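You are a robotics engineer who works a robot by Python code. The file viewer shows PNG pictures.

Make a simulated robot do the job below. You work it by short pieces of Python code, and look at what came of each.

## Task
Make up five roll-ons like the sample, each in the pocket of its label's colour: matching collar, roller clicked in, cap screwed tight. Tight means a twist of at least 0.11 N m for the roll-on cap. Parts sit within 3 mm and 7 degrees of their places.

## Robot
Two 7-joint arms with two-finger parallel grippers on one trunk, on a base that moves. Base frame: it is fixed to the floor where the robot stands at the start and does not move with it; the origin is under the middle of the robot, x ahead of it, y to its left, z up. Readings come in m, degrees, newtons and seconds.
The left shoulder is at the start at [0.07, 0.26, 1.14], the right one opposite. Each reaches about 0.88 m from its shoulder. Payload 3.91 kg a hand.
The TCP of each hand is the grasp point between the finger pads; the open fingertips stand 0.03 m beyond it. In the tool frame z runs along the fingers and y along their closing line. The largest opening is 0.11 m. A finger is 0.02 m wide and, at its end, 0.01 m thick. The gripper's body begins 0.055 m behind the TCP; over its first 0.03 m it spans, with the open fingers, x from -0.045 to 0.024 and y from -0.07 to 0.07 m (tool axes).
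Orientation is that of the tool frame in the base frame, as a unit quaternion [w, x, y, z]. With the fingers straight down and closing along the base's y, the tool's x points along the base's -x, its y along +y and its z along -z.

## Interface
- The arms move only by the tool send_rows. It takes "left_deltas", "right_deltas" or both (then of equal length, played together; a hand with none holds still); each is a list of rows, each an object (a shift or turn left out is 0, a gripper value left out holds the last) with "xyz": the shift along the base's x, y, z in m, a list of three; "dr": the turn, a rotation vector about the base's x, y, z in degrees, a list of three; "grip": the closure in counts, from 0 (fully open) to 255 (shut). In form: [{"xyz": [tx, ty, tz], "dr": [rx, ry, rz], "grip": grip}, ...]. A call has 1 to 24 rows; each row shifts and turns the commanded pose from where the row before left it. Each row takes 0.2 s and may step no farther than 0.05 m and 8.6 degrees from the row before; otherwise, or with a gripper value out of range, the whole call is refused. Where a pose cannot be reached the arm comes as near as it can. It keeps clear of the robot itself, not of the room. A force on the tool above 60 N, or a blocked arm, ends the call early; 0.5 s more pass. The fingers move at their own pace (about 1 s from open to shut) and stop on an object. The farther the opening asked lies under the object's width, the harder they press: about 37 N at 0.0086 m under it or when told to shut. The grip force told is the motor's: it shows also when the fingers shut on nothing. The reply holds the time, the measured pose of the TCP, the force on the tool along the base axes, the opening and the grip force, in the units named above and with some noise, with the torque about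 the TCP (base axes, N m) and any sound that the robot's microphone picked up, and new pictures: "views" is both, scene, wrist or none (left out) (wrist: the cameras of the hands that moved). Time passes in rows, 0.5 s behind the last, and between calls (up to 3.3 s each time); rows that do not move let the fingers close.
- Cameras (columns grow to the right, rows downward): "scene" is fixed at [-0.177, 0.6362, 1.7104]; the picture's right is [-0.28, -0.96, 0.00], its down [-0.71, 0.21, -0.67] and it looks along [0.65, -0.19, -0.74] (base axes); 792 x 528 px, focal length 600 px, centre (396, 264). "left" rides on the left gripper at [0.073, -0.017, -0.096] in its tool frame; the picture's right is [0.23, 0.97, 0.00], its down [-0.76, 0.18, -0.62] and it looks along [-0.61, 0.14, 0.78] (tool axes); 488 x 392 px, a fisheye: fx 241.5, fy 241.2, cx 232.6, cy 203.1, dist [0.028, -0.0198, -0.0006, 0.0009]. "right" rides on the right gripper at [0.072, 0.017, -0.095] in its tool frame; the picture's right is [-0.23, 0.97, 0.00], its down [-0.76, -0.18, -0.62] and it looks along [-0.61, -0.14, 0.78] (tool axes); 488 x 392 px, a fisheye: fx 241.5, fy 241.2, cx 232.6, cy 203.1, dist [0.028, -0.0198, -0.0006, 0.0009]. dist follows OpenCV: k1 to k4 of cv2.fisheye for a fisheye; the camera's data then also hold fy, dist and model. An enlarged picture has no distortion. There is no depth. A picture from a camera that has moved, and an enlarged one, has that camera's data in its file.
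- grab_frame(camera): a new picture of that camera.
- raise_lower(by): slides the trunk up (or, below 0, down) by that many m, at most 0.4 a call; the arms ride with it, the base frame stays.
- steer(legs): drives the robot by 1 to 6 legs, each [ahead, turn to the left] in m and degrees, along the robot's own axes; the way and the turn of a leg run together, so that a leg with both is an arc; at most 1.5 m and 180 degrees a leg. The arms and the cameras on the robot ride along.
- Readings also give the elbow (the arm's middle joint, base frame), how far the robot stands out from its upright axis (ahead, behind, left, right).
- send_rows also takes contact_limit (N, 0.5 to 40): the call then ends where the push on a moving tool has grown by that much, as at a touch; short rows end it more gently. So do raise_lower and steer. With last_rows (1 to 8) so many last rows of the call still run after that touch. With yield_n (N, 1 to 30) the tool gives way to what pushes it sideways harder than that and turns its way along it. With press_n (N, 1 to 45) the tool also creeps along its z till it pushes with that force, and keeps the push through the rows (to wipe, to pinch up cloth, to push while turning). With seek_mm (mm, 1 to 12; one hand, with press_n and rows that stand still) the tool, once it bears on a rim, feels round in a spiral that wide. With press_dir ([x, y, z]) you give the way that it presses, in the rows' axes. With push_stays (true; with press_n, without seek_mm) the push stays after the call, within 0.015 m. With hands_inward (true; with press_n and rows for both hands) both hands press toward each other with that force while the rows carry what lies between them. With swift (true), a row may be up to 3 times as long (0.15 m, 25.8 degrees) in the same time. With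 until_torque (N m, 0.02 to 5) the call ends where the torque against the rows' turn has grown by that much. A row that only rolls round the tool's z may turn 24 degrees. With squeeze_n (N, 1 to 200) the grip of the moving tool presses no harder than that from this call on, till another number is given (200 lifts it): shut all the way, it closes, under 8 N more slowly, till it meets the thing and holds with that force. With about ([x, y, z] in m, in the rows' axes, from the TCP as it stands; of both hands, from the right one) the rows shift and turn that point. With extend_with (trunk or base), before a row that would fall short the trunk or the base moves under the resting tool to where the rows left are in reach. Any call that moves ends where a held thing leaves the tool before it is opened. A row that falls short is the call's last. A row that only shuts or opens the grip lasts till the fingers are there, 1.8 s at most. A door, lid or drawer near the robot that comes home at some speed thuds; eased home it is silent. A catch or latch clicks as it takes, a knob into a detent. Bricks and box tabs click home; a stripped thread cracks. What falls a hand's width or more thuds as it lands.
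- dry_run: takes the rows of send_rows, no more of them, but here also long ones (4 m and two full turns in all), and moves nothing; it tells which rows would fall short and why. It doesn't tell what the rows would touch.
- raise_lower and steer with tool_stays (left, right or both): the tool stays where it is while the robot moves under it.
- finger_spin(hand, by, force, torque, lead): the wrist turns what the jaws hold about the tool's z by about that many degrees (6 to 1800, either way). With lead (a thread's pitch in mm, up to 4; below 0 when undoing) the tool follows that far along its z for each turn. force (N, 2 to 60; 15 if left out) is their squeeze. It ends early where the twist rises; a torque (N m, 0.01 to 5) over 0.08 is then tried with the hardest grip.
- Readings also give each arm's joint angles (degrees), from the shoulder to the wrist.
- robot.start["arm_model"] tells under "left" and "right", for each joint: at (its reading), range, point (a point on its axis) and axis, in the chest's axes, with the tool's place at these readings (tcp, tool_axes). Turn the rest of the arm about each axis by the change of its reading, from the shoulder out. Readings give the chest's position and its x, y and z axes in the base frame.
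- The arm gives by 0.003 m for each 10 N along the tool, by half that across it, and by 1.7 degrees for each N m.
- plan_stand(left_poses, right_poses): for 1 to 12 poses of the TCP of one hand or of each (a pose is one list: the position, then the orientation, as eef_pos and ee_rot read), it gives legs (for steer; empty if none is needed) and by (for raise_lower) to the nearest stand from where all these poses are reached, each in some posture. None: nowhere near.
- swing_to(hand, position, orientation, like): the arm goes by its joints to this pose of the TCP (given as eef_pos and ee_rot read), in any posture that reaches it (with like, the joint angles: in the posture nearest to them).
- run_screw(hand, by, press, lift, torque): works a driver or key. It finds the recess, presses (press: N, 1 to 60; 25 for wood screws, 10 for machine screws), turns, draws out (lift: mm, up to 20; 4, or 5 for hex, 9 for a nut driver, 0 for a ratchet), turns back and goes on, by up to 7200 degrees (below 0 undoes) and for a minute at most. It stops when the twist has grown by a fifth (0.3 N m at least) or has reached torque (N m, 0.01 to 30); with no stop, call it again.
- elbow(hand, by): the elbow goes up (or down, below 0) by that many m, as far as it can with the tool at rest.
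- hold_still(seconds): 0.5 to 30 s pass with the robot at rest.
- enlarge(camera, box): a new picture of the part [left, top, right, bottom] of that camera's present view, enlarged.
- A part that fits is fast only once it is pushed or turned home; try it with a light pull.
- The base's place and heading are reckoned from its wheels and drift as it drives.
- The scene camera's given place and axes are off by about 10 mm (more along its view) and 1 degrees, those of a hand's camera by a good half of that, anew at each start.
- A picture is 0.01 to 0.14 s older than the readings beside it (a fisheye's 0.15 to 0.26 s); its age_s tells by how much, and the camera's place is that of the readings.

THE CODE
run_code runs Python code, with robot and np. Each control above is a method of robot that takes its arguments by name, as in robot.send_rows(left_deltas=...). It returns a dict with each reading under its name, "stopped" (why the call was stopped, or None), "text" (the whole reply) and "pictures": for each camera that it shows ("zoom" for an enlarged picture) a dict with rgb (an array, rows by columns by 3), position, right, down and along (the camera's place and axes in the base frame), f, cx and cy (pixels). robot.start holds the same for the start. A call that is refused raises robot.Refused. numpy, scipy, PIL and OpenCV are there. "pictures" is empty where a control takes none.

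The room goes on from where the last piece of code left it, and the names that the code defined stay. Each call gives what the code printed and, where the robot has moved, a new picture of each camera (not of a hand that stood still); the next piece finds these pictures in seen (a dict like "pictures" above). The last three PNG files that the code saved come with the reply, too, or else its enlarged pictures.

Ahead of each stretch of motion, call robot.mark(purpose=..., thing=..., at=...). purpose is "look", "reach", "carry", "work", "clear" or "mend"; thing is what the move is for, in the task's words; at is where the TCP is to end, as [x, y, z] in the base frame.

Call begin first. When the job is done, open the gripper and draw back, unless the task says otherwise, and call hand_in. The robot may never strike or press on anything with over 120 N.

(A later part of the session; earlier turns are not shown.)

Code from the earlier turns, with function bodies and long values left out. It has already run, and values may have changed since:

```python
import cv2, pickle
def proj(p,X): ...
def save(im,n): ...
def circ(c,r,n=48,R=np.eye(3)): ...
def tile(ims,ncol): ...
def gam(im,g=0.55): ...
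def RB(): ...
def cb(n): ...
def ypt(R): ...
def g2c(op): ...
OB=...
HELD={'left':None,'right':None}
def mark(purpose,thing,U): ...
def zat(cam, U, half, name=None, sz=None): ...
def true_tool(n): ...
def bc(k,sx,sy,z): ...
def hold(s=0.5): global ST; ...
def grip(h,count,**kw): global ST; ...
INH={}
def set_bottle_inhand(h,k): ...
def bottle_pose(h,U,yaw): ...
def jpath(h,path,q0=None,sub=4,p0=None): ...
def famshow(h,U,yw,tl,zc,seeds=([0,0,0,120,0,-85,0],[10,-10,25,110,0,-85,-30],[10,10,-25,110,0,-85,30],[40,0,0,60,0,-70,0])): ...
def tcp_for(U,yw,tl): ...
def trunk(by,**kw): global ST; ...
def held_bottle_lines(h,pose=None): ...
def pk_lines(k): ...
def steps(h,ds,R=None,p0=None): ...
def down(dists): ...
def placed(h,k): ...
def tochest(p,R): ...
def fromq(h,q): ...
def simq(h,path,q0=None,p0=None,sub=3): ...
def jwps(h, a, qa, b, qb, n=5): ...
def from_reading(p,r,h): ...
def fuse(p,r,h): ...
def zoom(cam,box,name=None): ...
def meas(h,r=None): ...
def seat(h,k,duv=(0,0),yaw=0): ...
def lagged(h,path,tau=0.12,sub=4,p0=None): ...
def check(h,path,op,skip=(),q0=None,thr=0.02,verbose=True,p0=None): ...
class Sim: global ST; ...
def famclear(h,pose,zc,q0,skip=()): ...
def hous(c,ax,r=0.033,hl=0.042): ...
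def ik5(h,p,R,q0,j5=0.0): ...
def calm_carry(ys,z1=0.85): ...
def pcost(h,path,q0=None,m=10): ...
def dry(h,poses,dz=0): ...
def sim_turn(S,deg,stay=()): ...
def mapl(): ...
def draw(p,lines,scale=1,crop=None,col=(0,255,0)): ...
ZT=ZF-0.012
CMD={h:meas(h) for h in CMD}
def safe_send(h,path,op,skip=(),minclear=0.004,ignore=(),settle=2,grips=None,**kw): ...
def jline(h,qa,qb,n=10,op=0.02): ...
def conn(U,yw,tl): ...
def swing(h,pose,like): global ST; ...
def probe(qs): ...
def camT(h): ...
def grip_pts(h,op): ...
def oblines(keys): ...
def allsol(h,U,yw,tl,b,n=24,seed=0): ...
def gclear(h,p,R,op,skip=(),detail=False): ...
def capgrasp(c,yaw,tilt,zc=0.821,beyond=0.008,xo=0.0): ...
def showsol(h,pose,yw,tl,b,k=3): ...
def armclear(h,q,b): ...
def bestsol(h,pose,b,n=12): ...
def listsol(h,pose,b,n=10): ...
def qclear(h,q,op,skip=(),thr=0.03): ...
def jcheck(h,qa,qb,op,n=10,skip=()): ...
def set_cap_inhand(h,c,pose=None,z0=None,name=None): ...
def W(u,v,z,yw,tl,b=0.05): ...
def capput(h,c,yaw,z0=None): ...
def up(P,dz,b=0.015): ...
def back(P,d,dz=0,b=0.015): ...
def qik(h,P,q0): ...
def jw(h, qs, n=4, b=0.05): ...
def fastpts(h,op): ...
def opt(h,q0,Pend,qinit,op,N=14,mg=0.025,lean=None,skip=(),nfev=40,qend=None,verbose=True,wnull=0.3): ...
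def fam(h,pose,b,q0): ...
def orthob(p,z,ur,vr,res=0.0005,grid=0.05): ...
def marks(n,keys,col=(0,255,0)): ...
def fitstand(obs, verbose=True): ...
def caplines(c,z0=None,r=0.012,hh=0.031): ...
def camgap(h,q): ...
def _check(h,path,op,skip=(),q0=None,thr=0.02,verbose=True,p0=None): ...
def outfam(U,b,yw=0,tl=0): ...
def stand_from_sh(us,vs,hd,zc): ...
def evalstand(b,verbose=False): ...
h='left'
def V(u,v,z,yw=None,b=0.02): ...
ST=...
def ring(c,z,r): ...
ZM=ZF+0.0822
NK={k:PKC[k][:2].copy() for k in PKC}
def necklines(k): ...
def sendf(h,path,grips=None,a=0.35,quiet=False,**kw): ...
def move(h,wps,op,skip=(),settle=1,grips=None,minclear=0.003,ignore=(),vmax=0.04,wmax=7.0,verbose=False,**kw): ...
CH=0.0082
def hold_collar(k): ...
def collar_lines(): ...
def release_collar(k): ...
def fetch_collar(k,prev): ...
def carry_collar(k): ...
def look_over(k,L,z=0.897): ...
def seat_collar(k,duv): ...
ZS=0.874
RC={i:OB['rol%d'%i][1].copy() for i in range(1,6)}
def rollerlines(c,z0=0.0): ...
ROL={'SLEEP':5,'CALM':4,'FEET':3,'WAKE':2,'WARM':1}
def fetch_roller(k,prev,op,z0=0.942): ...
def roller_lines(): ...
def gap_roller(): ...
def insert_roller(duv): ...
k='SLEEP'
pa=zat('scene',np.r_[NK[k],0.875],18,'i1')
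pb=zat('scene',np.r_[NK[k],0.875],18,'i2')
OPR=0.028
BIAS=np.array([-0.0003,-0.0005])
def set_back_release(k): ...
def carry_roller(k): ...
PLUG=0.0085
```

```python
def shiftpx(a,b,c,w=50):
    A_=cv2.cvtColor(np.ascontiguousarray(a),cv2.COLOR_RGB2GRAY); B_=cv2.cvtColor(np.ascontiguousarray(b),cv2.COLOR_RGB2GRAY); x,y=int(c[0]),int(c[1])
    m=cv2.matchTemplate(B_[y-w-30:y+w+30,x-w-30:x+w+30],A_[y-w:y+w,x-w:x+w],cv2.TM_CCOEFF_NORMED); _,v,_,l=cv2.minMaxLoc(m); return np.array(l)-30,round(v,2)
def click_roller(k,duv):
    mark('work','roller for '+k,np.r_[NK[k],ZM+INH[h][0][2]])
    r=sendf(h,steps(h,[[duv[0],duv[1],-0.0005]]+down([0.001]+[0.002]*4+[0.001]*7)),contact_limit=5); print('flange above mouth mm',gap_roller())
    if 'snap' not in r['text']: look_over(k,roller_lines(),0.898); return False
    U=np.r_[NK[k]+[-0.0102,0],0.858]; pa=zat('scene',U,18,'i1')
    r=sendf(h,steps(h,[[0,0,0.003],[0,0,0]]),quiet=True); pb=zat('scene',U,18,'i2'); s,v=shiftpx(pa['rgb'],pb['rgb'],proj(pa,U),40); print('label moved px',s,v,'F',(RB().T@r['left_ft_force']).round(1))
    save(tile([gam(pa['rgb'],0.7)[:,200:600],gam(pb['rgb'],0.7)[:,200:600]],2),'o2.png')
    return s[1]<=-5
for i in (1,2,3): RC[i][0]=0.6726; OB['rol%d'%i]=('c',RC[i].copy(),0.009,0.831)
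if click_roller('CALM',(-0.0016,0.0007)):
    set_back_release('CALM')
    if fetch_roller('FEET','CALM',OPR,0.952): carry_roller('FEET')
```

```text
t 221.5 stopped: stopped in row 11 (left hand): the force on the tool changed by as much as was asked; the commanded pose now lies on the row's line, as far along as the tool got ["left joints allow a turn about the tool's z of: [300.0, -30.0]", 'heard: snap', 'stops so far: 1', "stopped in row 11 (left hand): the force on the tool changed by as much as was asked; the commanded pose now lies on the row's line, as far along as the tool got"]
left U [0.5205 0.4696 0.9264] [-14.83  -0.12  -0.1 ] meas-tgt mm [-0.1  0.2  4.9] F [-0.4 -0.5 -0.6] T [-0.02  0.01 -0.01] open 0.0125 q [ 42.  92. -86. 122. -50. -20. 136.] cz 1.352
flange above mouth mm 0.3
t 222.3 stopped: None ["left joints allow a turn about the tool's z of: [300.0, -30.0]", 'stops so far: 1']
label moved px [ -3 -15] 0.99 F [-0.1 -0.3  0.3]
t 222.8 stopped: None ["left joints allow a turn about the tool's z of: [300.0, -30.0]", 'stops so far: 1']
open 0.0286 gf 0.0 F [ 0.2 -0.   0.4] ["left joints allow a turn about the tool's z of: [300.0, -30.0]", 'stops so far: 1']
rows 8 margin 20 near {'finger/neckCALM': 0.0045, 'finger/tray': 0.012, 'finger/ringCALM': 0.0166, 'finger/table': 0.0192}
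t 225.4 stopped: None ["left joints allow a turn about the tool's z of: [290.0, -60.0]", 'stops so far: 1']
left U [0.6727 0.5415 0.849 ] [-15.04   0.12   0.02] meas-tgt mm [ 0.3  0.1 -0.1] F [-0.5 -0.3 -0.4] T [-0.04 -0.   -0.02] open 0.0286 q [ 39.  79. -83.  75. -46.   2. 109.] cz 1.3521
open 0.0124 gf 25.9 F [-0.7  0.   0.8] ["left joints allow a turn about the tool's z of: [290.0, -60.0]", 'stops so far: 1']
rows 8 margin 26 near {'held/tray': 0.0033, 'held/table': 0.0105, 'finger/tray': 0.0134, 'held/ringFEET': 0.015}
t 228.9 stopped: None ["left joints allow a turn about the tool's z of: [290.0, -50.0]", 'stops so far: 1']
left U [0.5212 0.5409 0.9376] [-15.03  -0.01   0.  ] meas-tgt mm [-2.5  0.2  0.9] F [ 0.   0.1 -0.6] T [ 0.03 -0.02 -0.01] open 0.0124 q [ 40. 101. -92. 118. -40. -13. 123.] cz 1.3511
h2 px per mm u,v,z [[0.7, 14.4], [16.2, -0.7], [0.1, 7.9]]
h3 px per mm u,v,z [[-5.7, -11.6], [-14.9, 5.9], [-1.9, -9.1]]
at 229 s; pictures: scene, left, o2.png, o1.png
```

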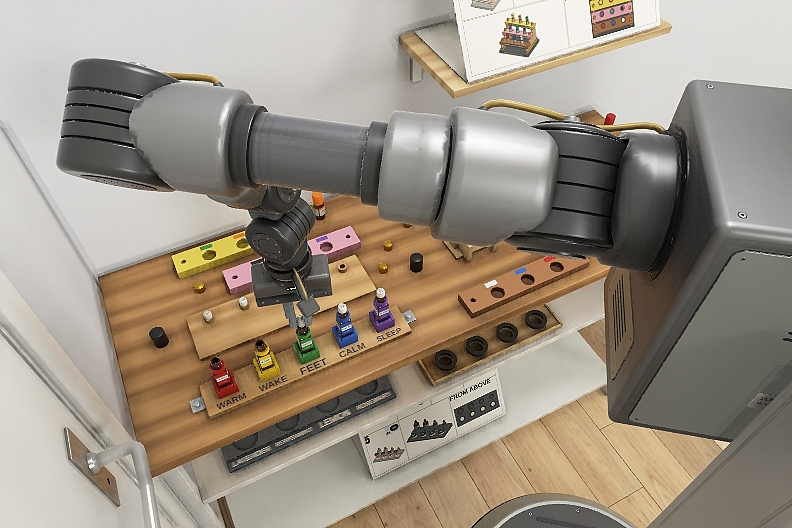

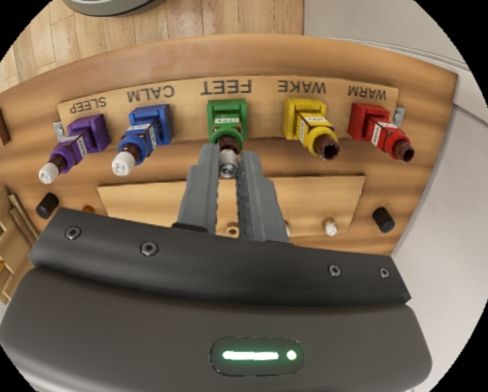

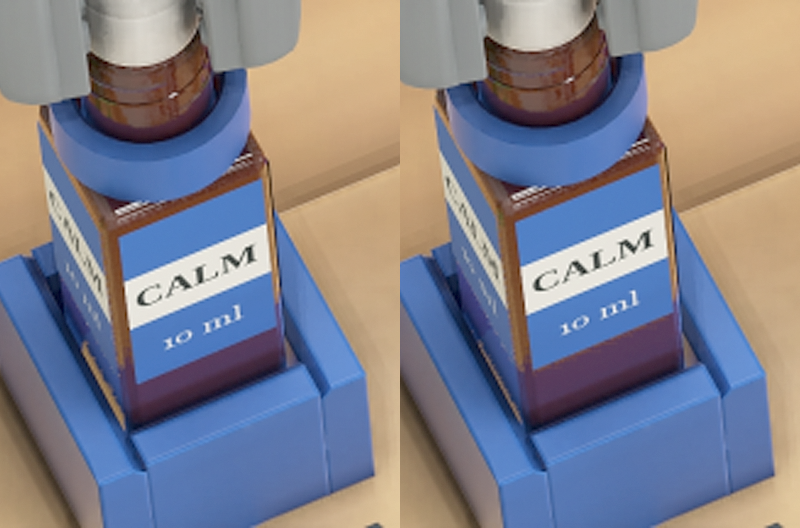

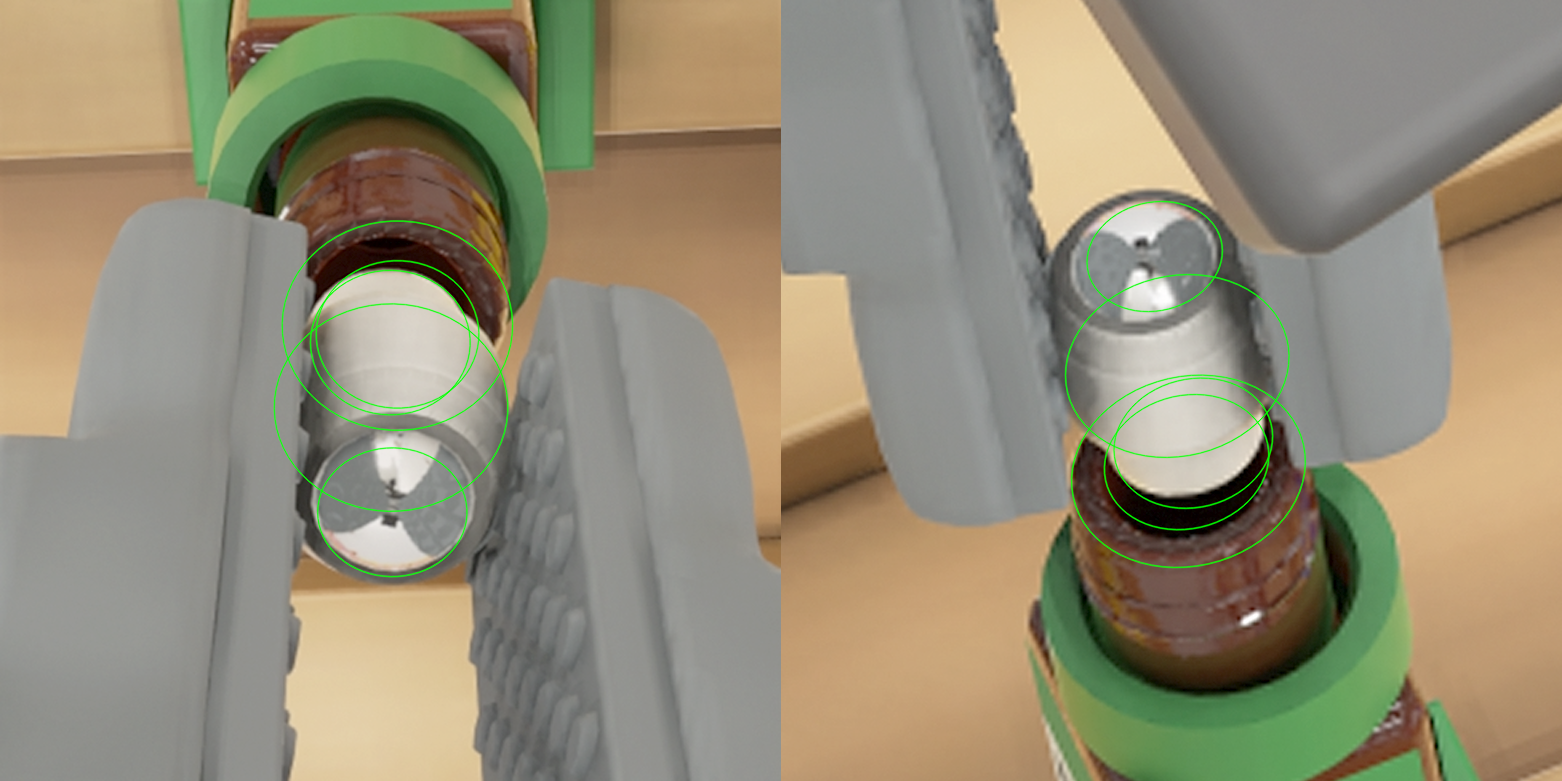

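```python
if click_roller('FEET',(-0.0002,0.0002)):
    set_back_release('FEET')
    if fetch_roller('WAKE','FEET',OPR,0.952): carry_roller('WAKE')
```

```text
t 231.6 stopped: stopped in row 11 (left hand): the force on the tool changed by as much as was asked; the commanded pose now lies on the row's line, as far along as the tool got ["left joints allow a turn about the tool's z of: [290.0, -50.0]", 'heard: snap', 'stops so far: 1', "stopped in row 11 (left hand): the force on the tool changed by as much as was asked; the commanded pose now lies on the row's line, as far along as the tool got"]
left U [0.5211 0.541  0.9252] [-15.08   0.02  -0.01] meas-tgt mm [ 0.5 -0.3  4.1] F [0.8 0.3 0.1] T [-0.03 -0.04  0.01] open 0.0124 q [ 40. 100. -93. 116. -38. -13. 123.] cz 1.351
flange above mouth mm -0.6
t 232.3 stopped: None ["left joints allow a turn about the tool's z of: [290.0, -50.0]", 'stops so far: 1']
label moved px [  1 -13] 0.97 F [ 0.8 -0.8 -1.6]
t 232.7 stopped: None ["left joints allow a turn about the tool's z of: [290.0, -50.0]", 'stops so far: 1']
open 0.0287 gf 0.1 F [-0.1  0.1  0.5] ["left joints allow a turn about the tool's z of: [290.0, -50.0]", 'stops so far: 1']
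rows 8 margin 26 near {'finger/neckFEET': 0.0038, 'finger/tray': 0.012, 'finger/ringFEET': 0.0151, 'finger/table': 0.0192}
t 235.4 stopped: None ["left joints allow a turn about the tool's z of: [280.0, -70.0]", 'stops so far: 1']
left U [0.6725 0.6071 0.8491] [-15.03  -0.02  -0.04] meas-tgt mm [-0.4  0.1  0.3] F [-0.3  0.2 -0.5] T [0.01 0.01 0.  ] open 0.0287 q [ 37.  82. -86.  67. -41.  10. 103.] cz 1.3512
open 0.0126 gf 26.6 F [-0.3  0.9 -0.1] ["left joints allow a turn about the tool's z of: [280.0, -70.0]", 'stops so far: 1']
rows 8 margin 33 near {'held/tray': 0.0033, 'held/table': 0.0105, 'finger/tray': 0.0135, 'held/ringWAKE': 0.015}
t 238.8 stopped: None ["left joints allow a turn about the tool's z of: [290.0, -60.0]", 'stops so far: 1']
left U [0.5214 0.6121 0.938 ] [-15.03   0.04   0.07] meas-tgt mm [-1.1 -0.9  1.6] F [ 0.3 -0.9 -0.3] T [0.   0.   0.03] open 0.0126 q [ 40. 106. -98. 110. -31.  -5. 113.] cz 1.3506
h2 px per mm u,v,z [[0.7, 14.5], [16.2, -0.7], [0.3, 7.8]]
h3 px per mm u,v,z [[-5.2, -12.1], [-15.5, 6.2], [-2.8, -9.0]]
at 239 s; pictures: scene, left, o2.png, o1.png
```

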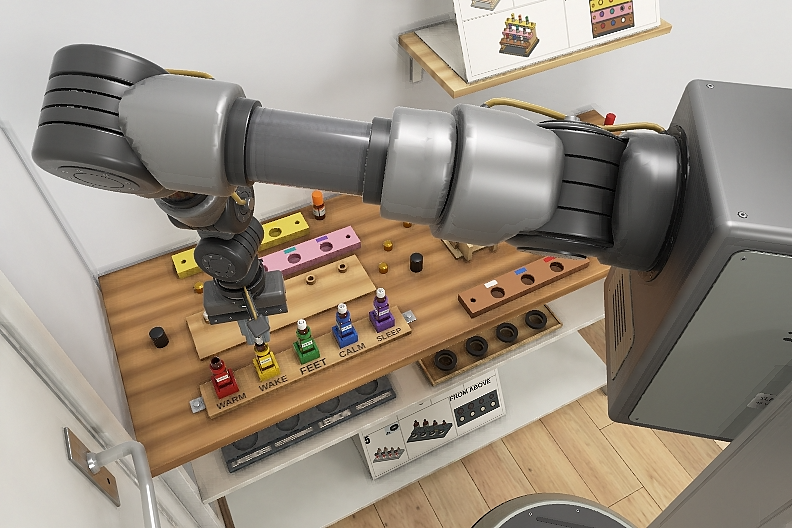

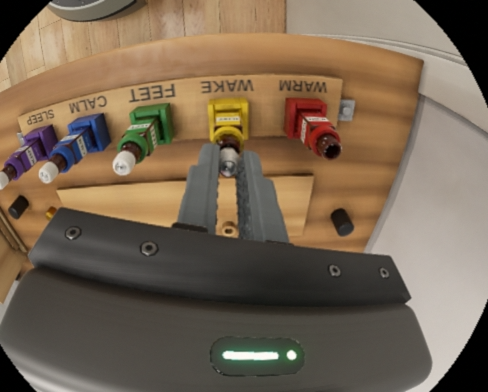

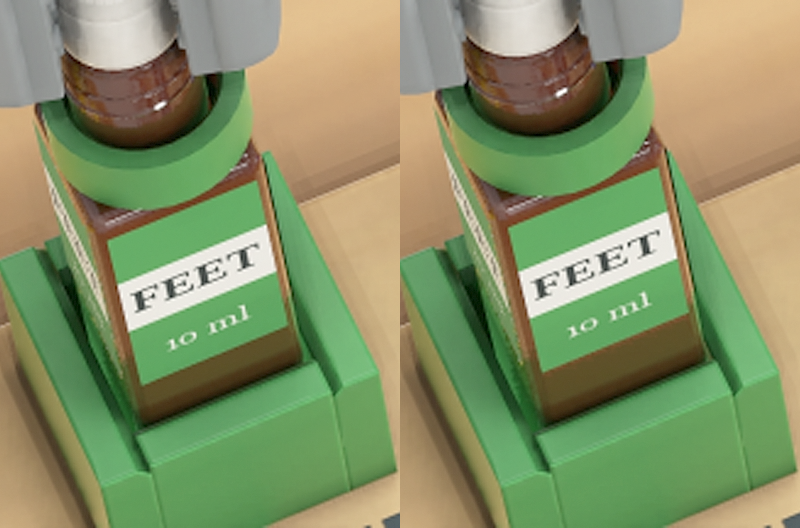

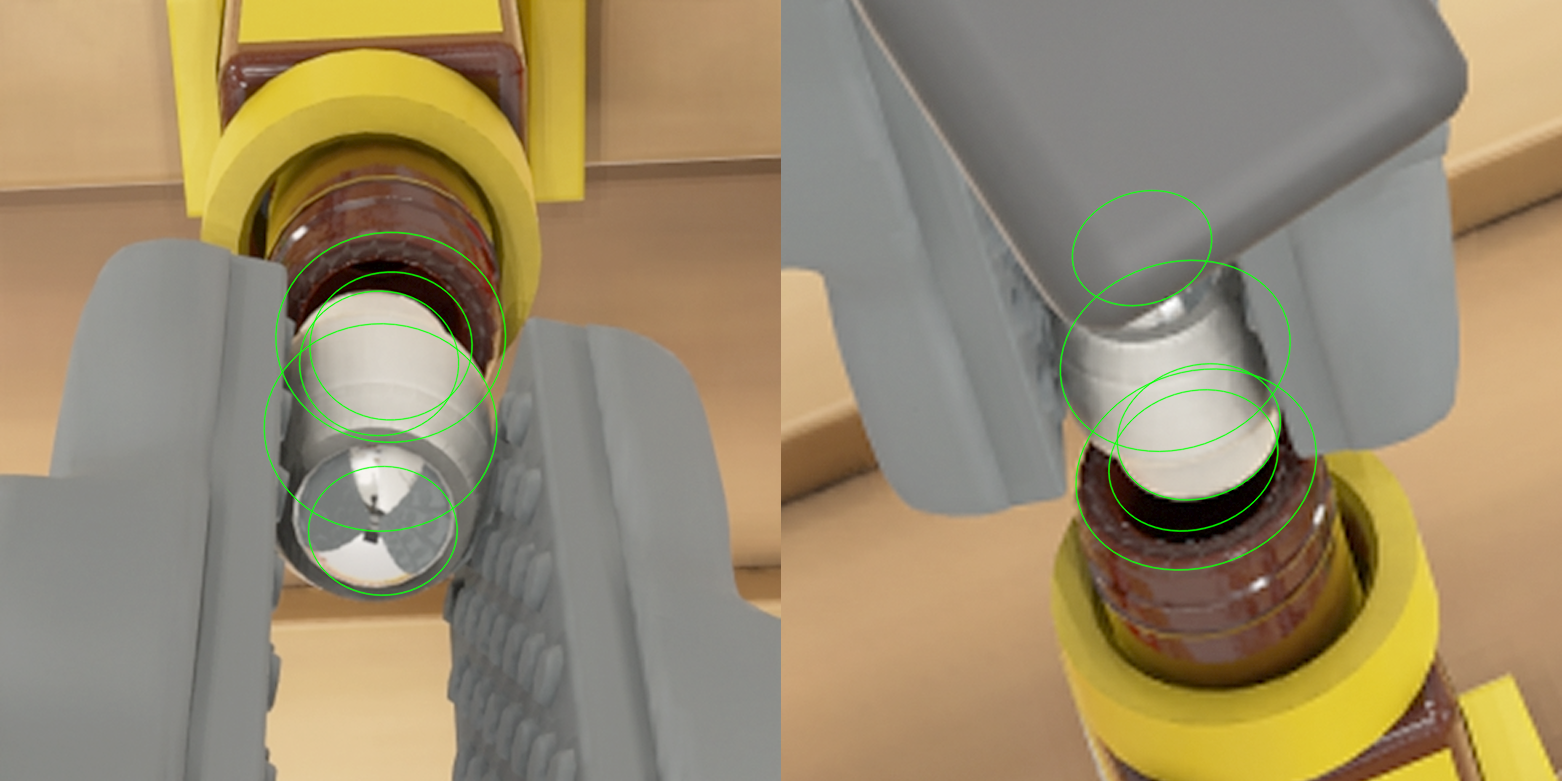

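```python
if click_roller('WAKE',(-0.0003,0.0005)):
    set_back_release('WAKE'); BIAS=np.array([-0.0005,0.0])
    if fetch_roller('WARM','WAKE',OPR,0.952): carry_roller('WARM')
```

```text
t 241.6 stopped: stopped in row 11 (left hand): the force on the tool changed by as much as was asked; the commanded pose now lies on the row's line, as far along as the tool got ["left joints allow a turn about the tool's z of: [290.0, -60.0]", 'heard: snap', 'stops so far: 1', "stopped in row 11 (left hand): the force on the tool changed by as much as was asked; the commanded pose now lies on the row's line, as far along as the tool got"]
left U [0.5215 0.6124 0.926 ] [-15.06   0.08   0.1 ] meas-tgt mm [ 1.1 -0.5  4.5] F [0.2 0.1 0.1] T [ 0.02 -0.02 -0.02] open 0.0126 q [  39.  104. -100.  109.  -30.   -5.  113.] cz 1.3505
flange above mouth mm 0.1
t 242.0 stopped: None ["left joints allow a turn about the tool's z of: [290.0, -60.0]", 'stops so far: 1']
label moved px [-9 -7] 0.98 F [ 0.4 -0.2 -1.1]
t 242.7 stopped: None ["left joints allow a turn about the tool's z of: [290.0, -60.0]", 'stops so far: 1']
open 0.0284 gf 0.1 F [0.4 0.  0.5] ["left joints allow a turn about the tool's z of: [290.0, -60.0]", 'stops so far: 1']
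rows 8 margin 33 near {'finger/neckWAKE': 0.0041, 'finger/tray': 0.012, 'finger/ringWAKE': 0.0159, 'finger/table': 0.0192}
t 245.5 stopped: None ["left joints allow a turn about the tool's z of: [280.0, -80.0]", 'stops so far: 1']
left U [0.6723 0.6728 0.8487] [-15.03  -0.06  -0.07] meas-tgt mm [-0.7 -0.8 -0.9] F [-0.3 -0.1 -0.3] T [-0.02  0.01  0.  ] open 0.0284 q [ 34.  81. -92.  56. -36.  21.  99.] cz 1.3501
open 0.0123 gf 27.7 F [-0.4  0.2  0.2] ["left joints allow a turn about the tool's z of: [280.0, -80.0]", 'stops so far: 1']
rows 8 margin 38 near {'held/tray': 0.0033, 'held/table': 0.0105, 'finger/tray': 0.0131, 'held/ringWARM': 0.0145}
t 248.9 stopped: None ["left joints allow a turn about the tool's z of: [290.0, -70.0]", 'stops so far: 1']
left U [0.5218 0.685  0.9371] [-15.03  -0.06   0.  ] meas-tgt mm [-0.6 -0.5  0.2] F [ 0.2 -0.5  0.8] T [-0.03  0.01  0.04] open 0.0123 q [  39.  108. -106.  100.  -24.    5.  106.] cz 1.3505
h2 px per mm u,v,z [[0.7, 14.6], [16.4, -0.7], [0.2, 7.9]]
h3 px per mm u,v,z [[-4.6, -12.7], [-16.2, 6.4], [-3.8, -8.8]]
at 249 s; pictures: scene, left, o2.png, o1.png
```

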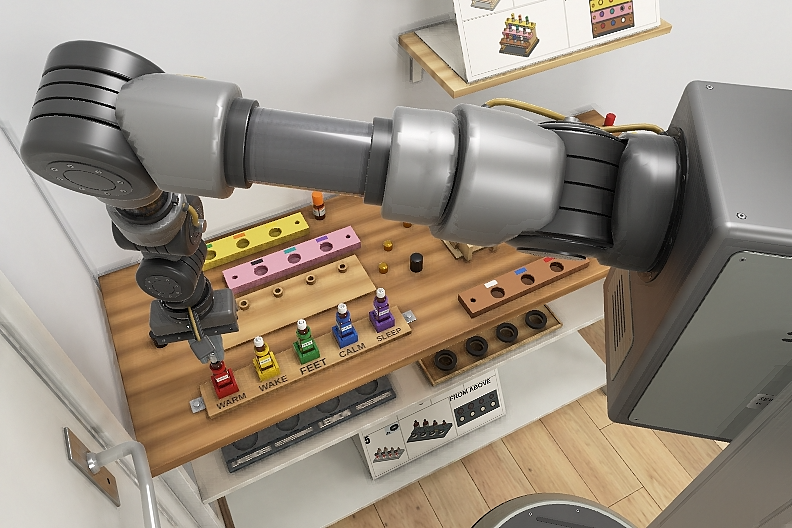

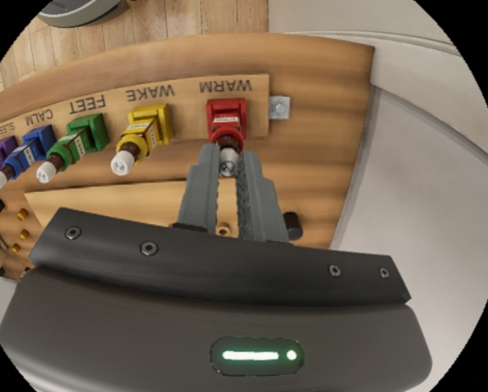

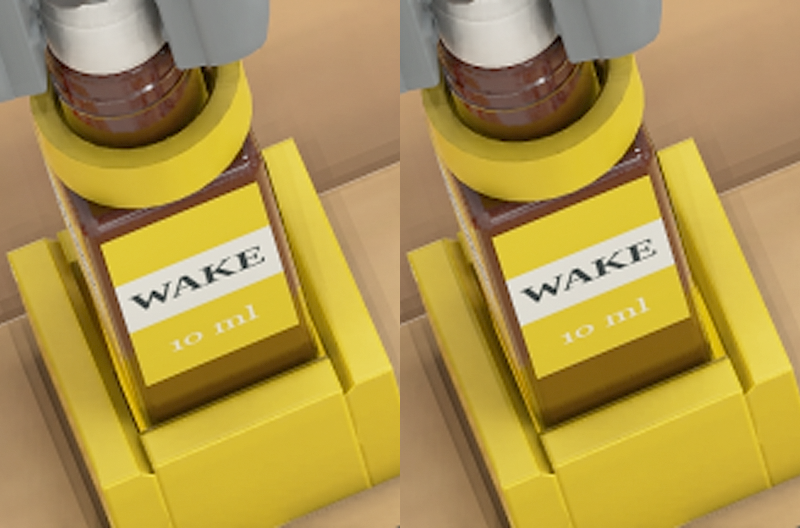

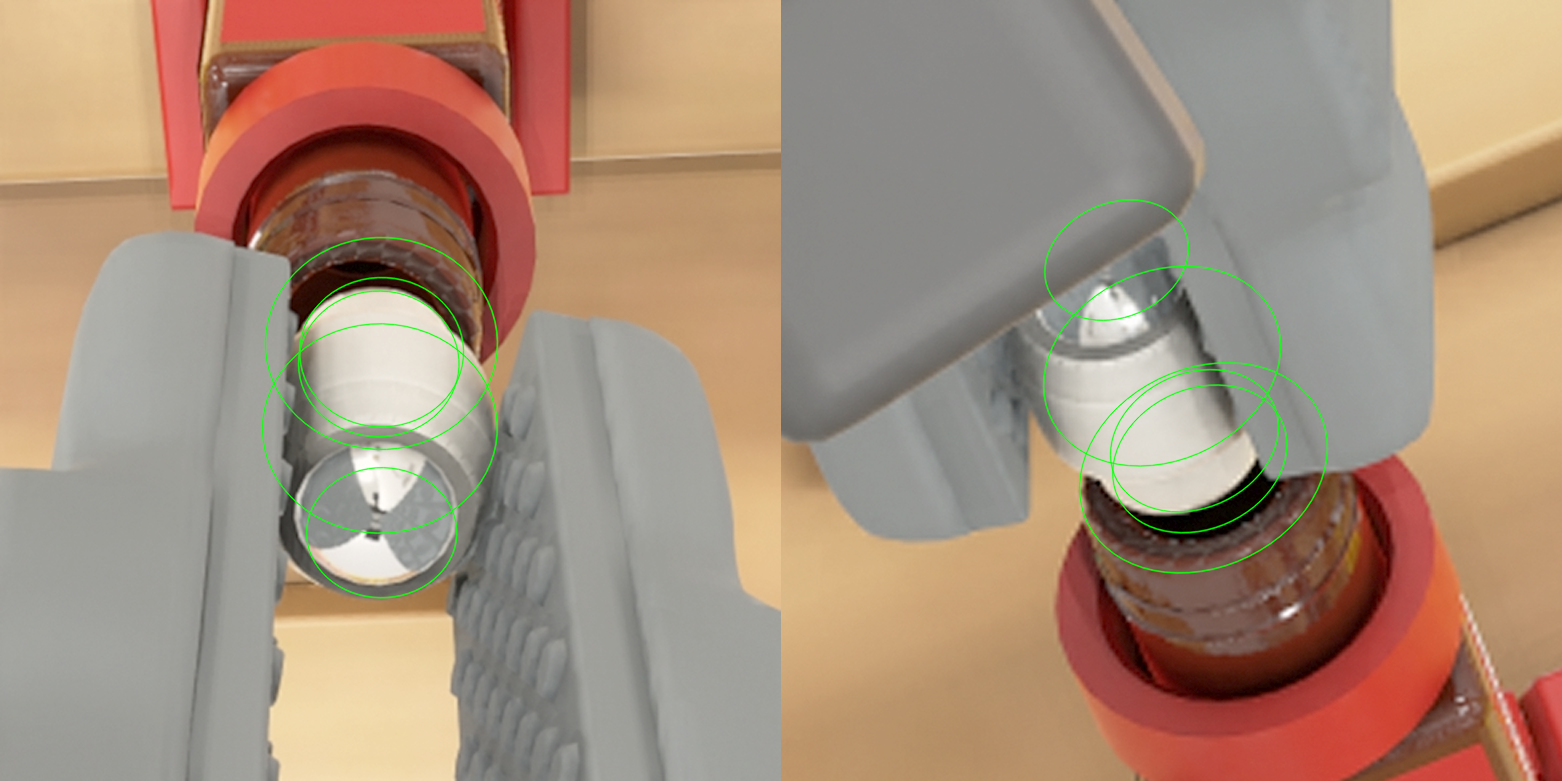

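```python
ok=click_roller('WARM',(0.0001,-0.0008))
CAPS={'WARM':'cap_left','WAKE':'cap_mid','FEET':'capB','CALM':'capA','SLEEP':'cap_r1'}
for n in CAPS.values(): OB[n]=('c',np.array(OB[n][1],float),0.0125,0.831)
p=zat('scene',np.r_[OB['cap_left'][1],0.816],16,'j1'); 
save(tile([gam(draw(p,caplines(OB['cap_left'][1],r=0.0123),1.5),0.6)],1),'o1.png')
print(ST['text'])
```

```text
t 251.7 stopped: stopped in row 11 (left hand): the force on the tool changed by as much as was asked; the commanded pose now lies on the row's line, as far along as the tool got ["left joints allow a turn about the tool's z of: [290.0, -70.0]", 'heard: snap', 'stops so far: 1', "stopped in row 11 (left hand): the force on the tool changed by as much as was asked; the commanded pose now lies on the row's line, as far along as the tool got"]
left U [0.522  0.6845 0.9263] [-15.05  -0.1   -0.01] meas-tgt mm [0.3 1.1 5.7] F [ 0.5  0.1 -0.9] T [-0.05  0.03 -0.01] open 0.0123 q [  39.  106. -107.   98.  -23.    5.  106.] cz 1.3504
flange above mouth mm 0.8
t 252.1 stopped: None ["left joints allow a turn about the tool's z of: [290.0, -70.0]", 'stops so far: 1']
label moved px [ -7 -12] 0.99 F [-0.5  0.2 -1.5]
t: 252.1
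left_eef_pos: [0.3745, 0.7645, 0.9301]
left_ee_rot: [-0.002, 0.042, 0.999, -0.001]
left_ft_force: [-0.5, 0.1, -1.5]
left_torque: [0.02, 0.0, 0.0]
left_opening: 0.0123
left_grip_force: 27.5
left_joint angles: [38.9, 106.7, -106.5, 98.7, -23.2, 4.9, 105.9]
left_elbow: [0.2716, 0.7453, 1.4076]
right_eef_pos: [0.2534, -0.1679, 0.9589]
right_ee_rot: [0.459, 0.183, 0.869, 0.017]
right_ft_force: [0.0, 0.2, -0.1]
right_torque: [0.0, 0.0, -0.02]
right_opening: 0.0352
right_grip_force: 0.2
right_joint angles: [-12.7, 22.7, -23.3, 130.6, -0.5, -56.0, 32.8]
right_elbow: [-0.2019, -0.1643, 0.998]
left joints allow a turn about the tool's z of: [290.0, -70.0]
trunk travel left (down, up): [-0.86, 0.08]
robot x, y, heading: [-0.0366, 0.1961, -27.9]
stands out: [0.457, 0.284, 0.759, 0.469]
chest position: [-0.0347, 0.193, 1.3505]
chest axes: [[0.8848, -0.466, 0.0], [0.466, 0.8848, -0.0004], [0.0002, 0.0004, 1.0]]
stops so far: 1
at 252 s; pictures: scene, left, o2.png, o1.png
```

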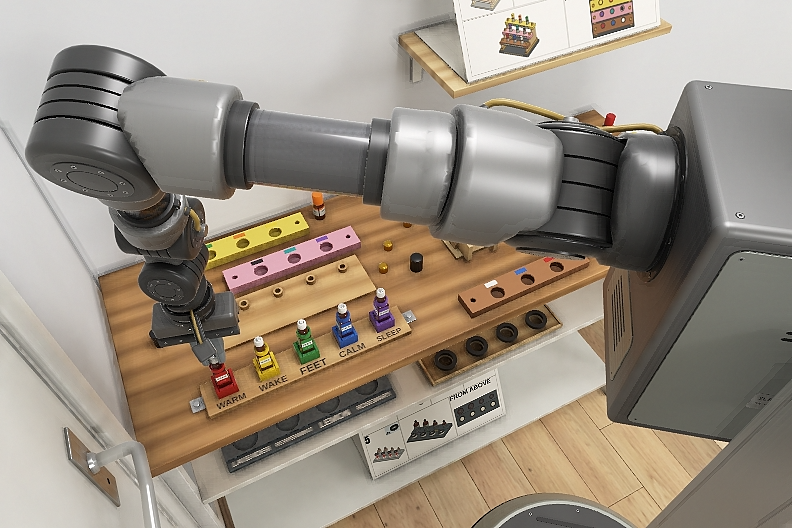

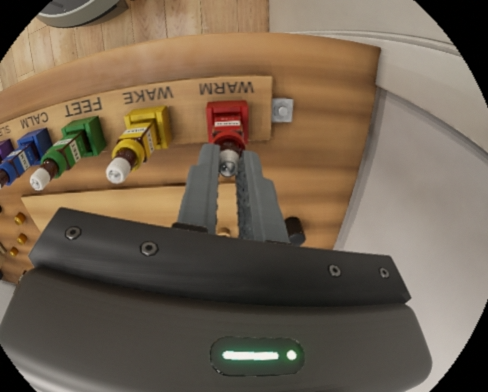

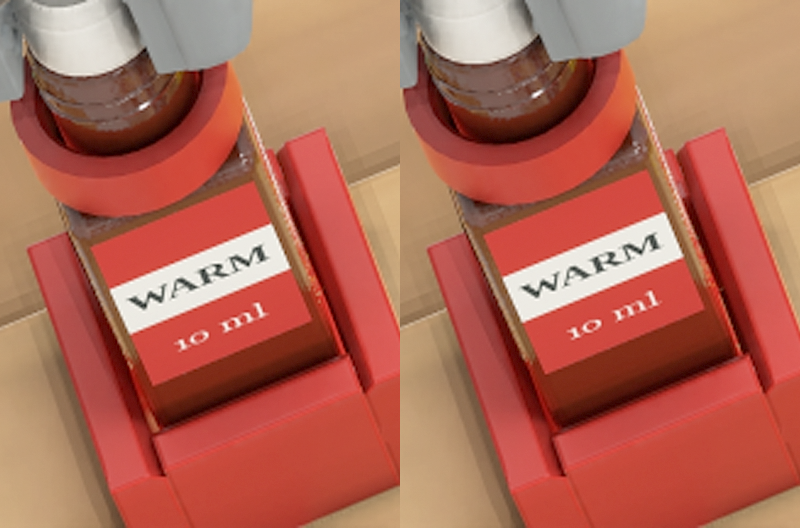

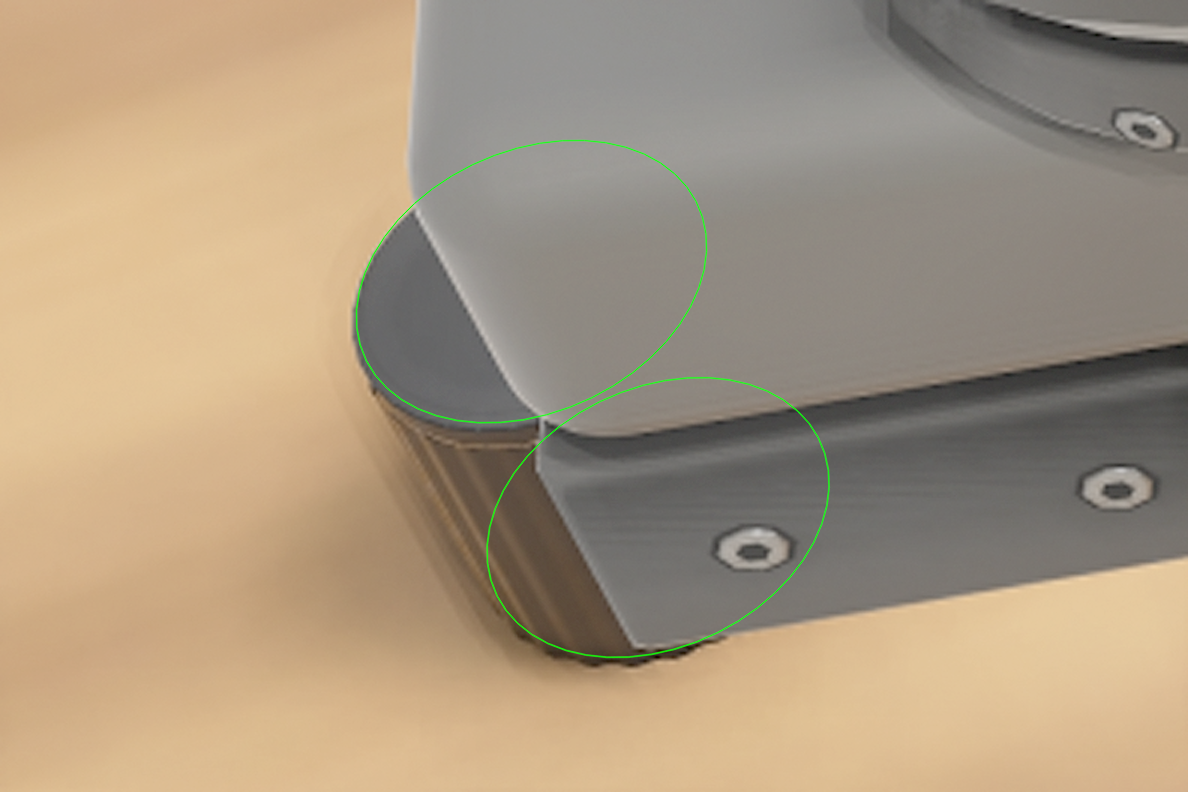

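```python
ZKG=0.842
def yaw_for(u,v,z,q,j7=163):
    y0=ypt(fromq(h,np.array(q))[1])[0]
    for it in range(3):
        q=qik(h,V(u,v,z,y0),np.r_[q[:6],min(q[6],140)]); y0+=min(j7-q[6],200) if it==2 else 0
    return y0
with Sim() as S:
    HELD[h]=None
    for k in NK: OB['neck'+k]=('c',NK[k].copy(),0.0078,0.908)
    for k,yg,yp in (('WARM',35,42),('WAKE',-20,35),('FEET',-45,25),('CALM',-45,12),('SLEEP',-45,-2)):
        n=CAPS[k]; c=OB[n][1]; p=CMD[h][0]; y0=ypt(CMD[h][1])[0]; b=NK[k]; dv=c-p[:2]; dv/=np.linalg.norm(dv); print('==',k)
        via=[V(0.55,0.15,0.935,yg+10,0.06)] if c[1]<0.1 else []
        S.run(h,[V(p[0],p[1],0.955,y0,0.012)]+via+[V(*(c-0.02*dv),0.90,yg,0.035),V(c[0],c[1],0.875,yg,0.015),V(c[0],c[1],ZKG,yg)],0.036,skip=(n,'neck'+k))
        set_cap_inhand(h,c,name=n)
        S.run(h,[V(c[0],c[1],0.90,yg,0.03)]+via+[V(*(b+0.05*dv),0.975,yp,0.03),V(b[0],b[1],0.955,yp)],0.024,skip=('neck'+k,)); HELD[h]=None
        OB['neck'+k]=('c',NK[k].copy(),0.0125,0.916); CMD[h]=V(b[0],b[1],0.926,-15)[:2]; ST['left_joint angles']=qik(h,CMD[h],np.r_[ST['left_joint angles'][:6],120]).tolist()
```

```text
== WARM
left rows 12 ik err 0.0002 joint margin 15 11 [  29.   74. -108.   32.  -16.   43.  157.] end q [  29.   74. -108.   32.  -16.   43.  157.] max dq [ 6.  7.  2. 12.  6.  8.  6.] elbow [0.495 0.604 1.232] 
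  near: {'finger/table': (0.0122, 11), 'body/wall': (0.0148, 11), 'finger/tray': (0.0198, 11)}
  with lag: {'finger/ringWARM': (0.0189, 0.0)}
left rows 8 ik err 0.0001 joint margin 13 7 [  52.  111. -109.  101.  -35.    4.  159.] end q [  52.  111. -109.  101.  -35.    4.  159.] max dq [ 9.  8.  3. 13.  8.  8.  6.] elbow [0.382 0.7   1.41 ] 
  near: {'body/wall': (0.0148, 0), 'held/table': (0.0178, 0)}
  with lag: {'finger/table': (0.0137, 0.0), 'held/table': (0.0017, 0.0)}
== WAKE
left rows 15 ik err 0.0003 joint margin 17 11 [ 62.  65. -90. 103. -67. -17. 143.] end q [ 57.  57. -92.  92. -60. -18. 138.] max dq [2. 5. 4. 5. 4. 4. 5.] elbow [0.571 0.475 1.225] 
  near: {'finger/neckWARM': (0.0056, 0), 'finger/neckFEET': (0.0061, 4), 'finger/table': (0.0122, 14)}
  with lag: {'finger/neckWARM': (-0.0014, 1.5), 'finger/ringWARM': (0.0162, 0.0), 'finger/neckFEET': (0.0027, 5.0), 'finger/neckCALM': (0.0188, 7.0)}
left rows 13 ik err 0.0003 joint margin 3 9 [ 55. 104. -94. 118. -52. -10. 169.] end q [  53.  109. -104.  111.  -40.   -5.  161.] max dq [3. 6. 4. 5. 4. 2. 5.] elbow [0.396 0.695 1.401] 
  near: {'held/table': (0.0171, 0), 'held/neckCALM': (0.0178, 7), 'held/neckFEET': (0.0195, 9)}
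  with lag: {'finger/table': (0.0136, 0.0), 'held/table': (0.0017, 0.0), 'held/neckFEET': (0.0166, 10.0)}
== FEET
left rows 18 ik err 0.0002 joint margin 4 12 [ 68.  44. -90. 107. -80. -19. 154.] end q [ 64.  24. -94.  76. -69. -19. 132.] max dq [2. 7. 4. 9. 5. 4. 6.] elbow [0.563 0.258 1.192] 
  near: {'finger/brown': (0.0055, 17), 'finger/neckWAKE': (0.0056, 0), 'finger/neckSLEEP': (0.009, 5), 'finger/table': (0.0122, 17), 'finger/neckCALM': (0.0128, 5), 'finger/nut3': (0.0129, 17)}
  with lag: {'finger/neckWAKE': (-0.0, 1.5), 'finger/ringWAKE': (0.0168, 0.0), 'finger/neckCALM': (0.0099, 5.75)}
left rows 16 ik err 0.0150 joint margin 1 7 [ 65.  62. -87. 122. -79. -20. 171.] end q [-59.  64.  46. 117. -83. -19. 158.] max dq [30.  6. 31.  8.  4.  1.  7.] elbow [0.358 0.702 1.257] 
  near: {'held/neckSLEEP': (0.0126, 10), 'finger/brown': (0.0154, 0), 'held/table': (0.0181, 0)}
  with lag: {'finger/table': (0.0137, 0.0), 'finger/brown': (0.0097, 0.0), 'finger/nut3': (0.0181, 0.25), 'held/table': (0.0018, 0.0)}
== CALM
left rows 18 ik err 0.2772 joint margin 1 5 [-65. 120.   9. 126. -32. -19. 151.] end q [-65. 146.  32. 113. -34.  -2. 153.] max dq [14. 18. 18.  4. 18.  4.  8.] elbow [0.594 0.325 1.463] 
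  near: {'finger/neckFEET': (0.0056, 0), 'finger/cap_r1': (0.0088, 17), 'finger/plate': (0.0091, 17), 'finger/neckSLEEP': (0.0101, 4), 'finger/table': (0.0122, 17), 'finger/chanL': (0.0162, 17)}
  with lag: {'finger/neckFEET': (-0.0004, 1.5), 'finger/ringFEET': (0.0167, 0.0), 'finger/neckSLEEP': (0.0088, 6.0)}
left rows 16 ik err 0.2642 joint margin 1 0 [-65. 146.  32. 113. -34.  -2. 152.] end q [-65. 136. -37. 126.  20. -17. 171.] max dq [ 0.  8. 10.  4. 10.  4.  5.] elbow [0.596 0.421 1.438] 
  near: {'finger/plate': (0.0161, 0), 'held/table': (0.0173, 0), 'finger/cap_r1': (0.0198, 0)}
  with lag: {'finger/table': (0.0137, 0.0), 'finger/plate': (0.0133, 0.0), 'finger/cap_r1': (0.015, 0.0), 'held/table': (0.0017, 0.0)}
== SLEEP
left rows 17 ik err 0.3199 joint margin 1 3 [-65. 139. -14. 127.  -3. -19. 155.] end q [-65. 146.  21. 113. -15.  -1. 148.] max dq [ 4.  7.  9.  5. 10.  3.  8.] elbow [0.595 0.33  1.459] 
  near: {'finger/neckCALM': (0.0056, 0), 'finger/table': (0.0122, 16), 'finger/brown': (0.0142, 16), 'j5/ledge': (0.0173, 13)}
  with lag: {'finger/neckCALM': (-0.0006, 1.5), 'finger/ringCALM': (0.0167, 0.0)}
left rows 15 ik err 0.3088 joint margin 1 0 [-65. 146.  21. 112. -15.   0. 148.] end q [-65. 141. -23. 129.   6. -20. 170.] max dq [ 2.  5. 10.  5. 10.  4.  8.] elbow [0.599 0.383 1.446] 
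  near: {'j5/ledge': (0.0167, 2), 'held/table': (0.017, 0), 'finger/brown': (0.0181, 0)}
  with lag: {'finger/table': (0.0136, 0.0), 'finger/brown': (0.0146, 0.0), 'held/table': (0.0017, 0.0)}
  IK fail 0.002589757869065938
at 252 s; pictures: none, as the robot has not moved
```

```python
OPK=0.037; OPR=OPK; KH=0.031; ZB=0.9075
def cap_lines():
    p,R=CMD[h]; d=INH[h][0]; return [circ(d-[0,0,z],0.0124,64)@R.T+p for z in (0,KH)]
def grip_cap(n):
    grip(h,255,squeeze_n=20)
    if not 0.022<ST['left_opening']<0.026: print('odd opening'); return False
    set_cap_inhand(h,CMD[h][0][:2],name=n); INH[h]=(np.array([0,0,CMD[h][0][2]-ZT]),0.0); return True
def look_cap(k,z=0.912):
    b=NK[k]; pl=zat('left',np.r_[b,z],44,'h2'); ps=zat('scene',np.r_[b,z],17,'h3'); Ls=cap_lines()+[ring(b,ZS+CH-0.0005,0.0113),ring(b,ZM,0.007),ring(b,ZS-0.0005,0.0113)]
    save(tile([gam(draw(pl,Ls,1.6),0.6),gam(draw(ps,Ls,1.6),0.6)[32:813,243:1024]],2),'o1.png')
    for n in ('h2','h3'):
        p=cb(n); o=proj(p,np.r_[b,z]); print(n,'px per mm u,v,z',[((proj(p,np.r_[b,z]+e*0.001)-o)*1.6).round(1).tolist() for e in np.eye(3)])
if ok:
    k='WARM'; set_back_release(k); n=CAPS[k]; c=OB[n][1]; p=CMD[h][0]; b=NK[k]; dv=c-p[:2]; dv/=np.linalg.norm(dv)
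    mark('reach','cap for WARM',np.r_[c,ZKG])
    r=move(h,[V(p[0],p[1],0.953,b=0.015),V(*(c-0.03*dv),0.905,25,0.035),V(c[0],c[1],0.875,30,0.015),V(c[0],c[1],ZKG,30)],OPK,skip=(n,),ignore=(('finger','neckWARM'),),verbose=True)
    if r and not r['stopped']:
        pl=zat('left',np.r_[c,0.818],44,'k1'); save(gam(draw(pl,caplines(CMD[h][0][:2],r=0.0124),1.6),0.6),'o2.png')
```

```text
t 252.6 stopped: None ["left joints allow a turn about the tool's z of: [290.0, -70.0]", 'stops so far: 1']
open 0.0374 gf 0.2 F [-0.   0.4  0.2] ["left joints allow a turn about the tool's z of: [290.0, -70.0]", 'stops so far: 1']
left rows 10 ik err 0.0002 joint margin 21 9 [  29.   74. -107.   32.  -17.   43.  151.] end q [  29.   74. -107.   32.  -17.   43.  151.] max dq [ 6.  8.  3. 15.  6.  9.  7.] elbow [0.495 0.603 1.23 ] 
  near: {'finger/neckWARM': (0.0096, 1), 'finger/table': (0.0122, 9), 'body/wall': (0.014, 9), 'finger/tray': (0.0188, 9)}
  with lag: {'finger/neckWARM': (0.0058, 2.5), 'finger/ringWARM': (0.0164, 0.0)}
rows 10 margin 21 near {'finger/neckWARM': 0.0058, 'finger/table': 0.0122, 'body/wall': 0.014, 'finger/ringWARM': 0.0164}
t 256.0 stopped: None ["left joints allow a turn about the tool's z of: [360.0, -40.0]", 'stops so far: 1']
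left U [0.6691 0.7623 0.8418] [30.07  0.    0.01] meas-tgt mm [-0.  -0.3 -0.6] F [-1.2 -0.2 -0.4] T [-0.01  0.01  0.03] open 0.0374 q [  28.   74. -105.   32.  -19.   42.  150.] cz 1.3495
at 256 s; pictures: scene, left, o2.png
```

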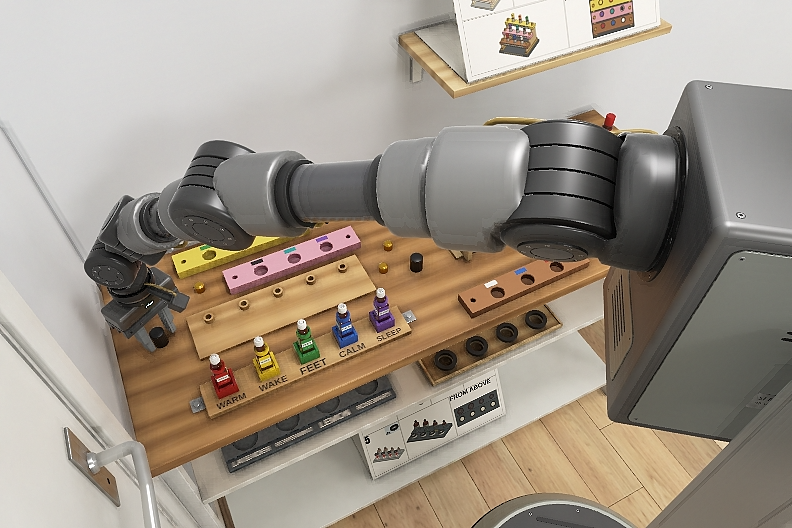

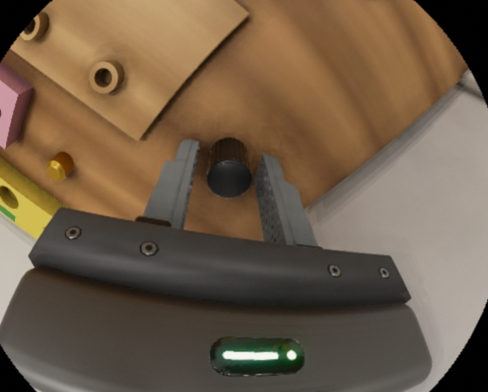

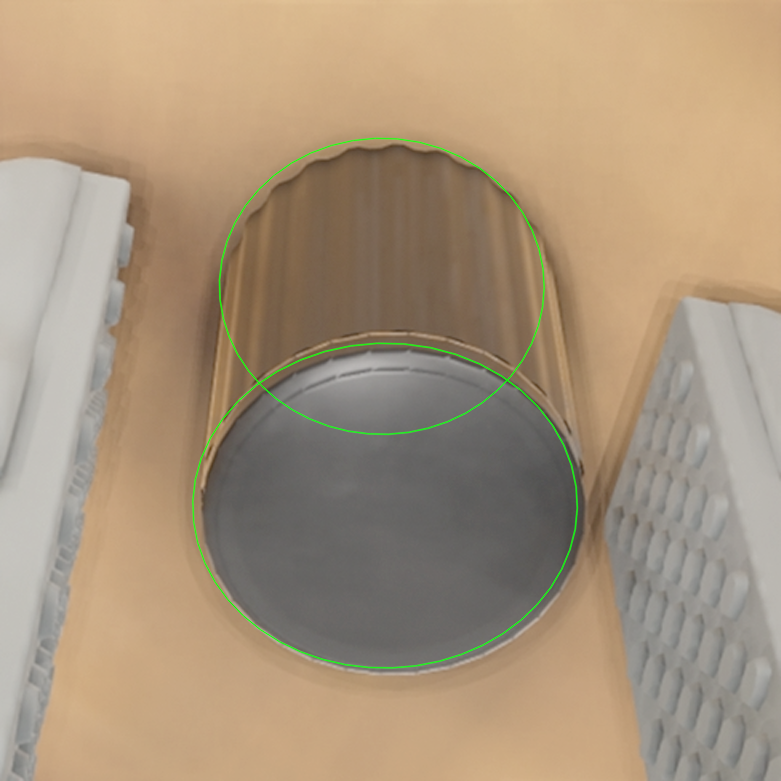

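```python
def inhand_view(name='k2'):
    p,R=CMD[h]; pl=zat('left',p+R@[0,0,0.025],44,name); P,Rt=true_tool(name); d=INH[h][0]
    L=[circ(d-[0,0,z],0.0124,64)@Rt.T+P for z in (0,KH)]; o=proj(pl,P+Rt@[0,0,0.012])
    print('px per mm tool x,y',[((proj(pl,P+Rt@([0,0,0.012]+e*0.001))-o)*1.6).round(1).tolist() for e in np.eye(3)[:2]]); return gam(draw(pl,L,1.6),0.6)
if grip_cap(n):
    c=CMD[h][0][:2].copy(); zh=ZB+0.003+INH[h][0][2]; mark('carry','cap for WARM',np.r_[b,0.884+INH[h][0][2]])
    r=move(h,[V(c[0],c[1],0.905,30,0.035),V(*(b+0.05*dv),zh+0.02,42,0.03),V(b[0],b[1],zh+0.01,45,0.01),V(b[0],b[1],zh,45)],0.024,skip=('neckWARM',),settle=2)
    save(inhand_view(),'o2.png'); look_cap(k)
```

```text
open 0.0241 gf 17.9 F [-0.1 -0.7  0.1] ["left joints allow a turn about the tool's z of: [360.0, -40.0]", 'stops so far: 1']
rows 9 margin 9 near {'held/table': 0.0016, 'finger/table': 0.0133, 'body/wall': 0.0141}
t 259.7 stopped: None ["left joints allow a turn about the tool's z of: [350.0, -10.0]", 'stops so far: 1']
left U [0.5226 0.6852 0.952 ] [44.99  0.09 -0.  ] meas-tgt mm [ 0.2  0.2 -0.8] F [-1.   0.2  0.7] T [-0.01 -0.01 -0.01] open 0.0241 q [  52.  112. -108.  101.  -34.    4.  162.] cz 1.3473
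px per mm tool x,y [[3.3, -12.8], [15.0, 2.8]]
h2 px per mm u,v,z [[-11.0, 6.3], [7.0, 9.9], [0.1, 6.1]]
h3 px per mm u,v,z [[-4.5, -12.4], [-15.9, 6.3], [-3.8, -8.7]]
at 260 s; pictures: scene, left, o2.png, o1.png
```

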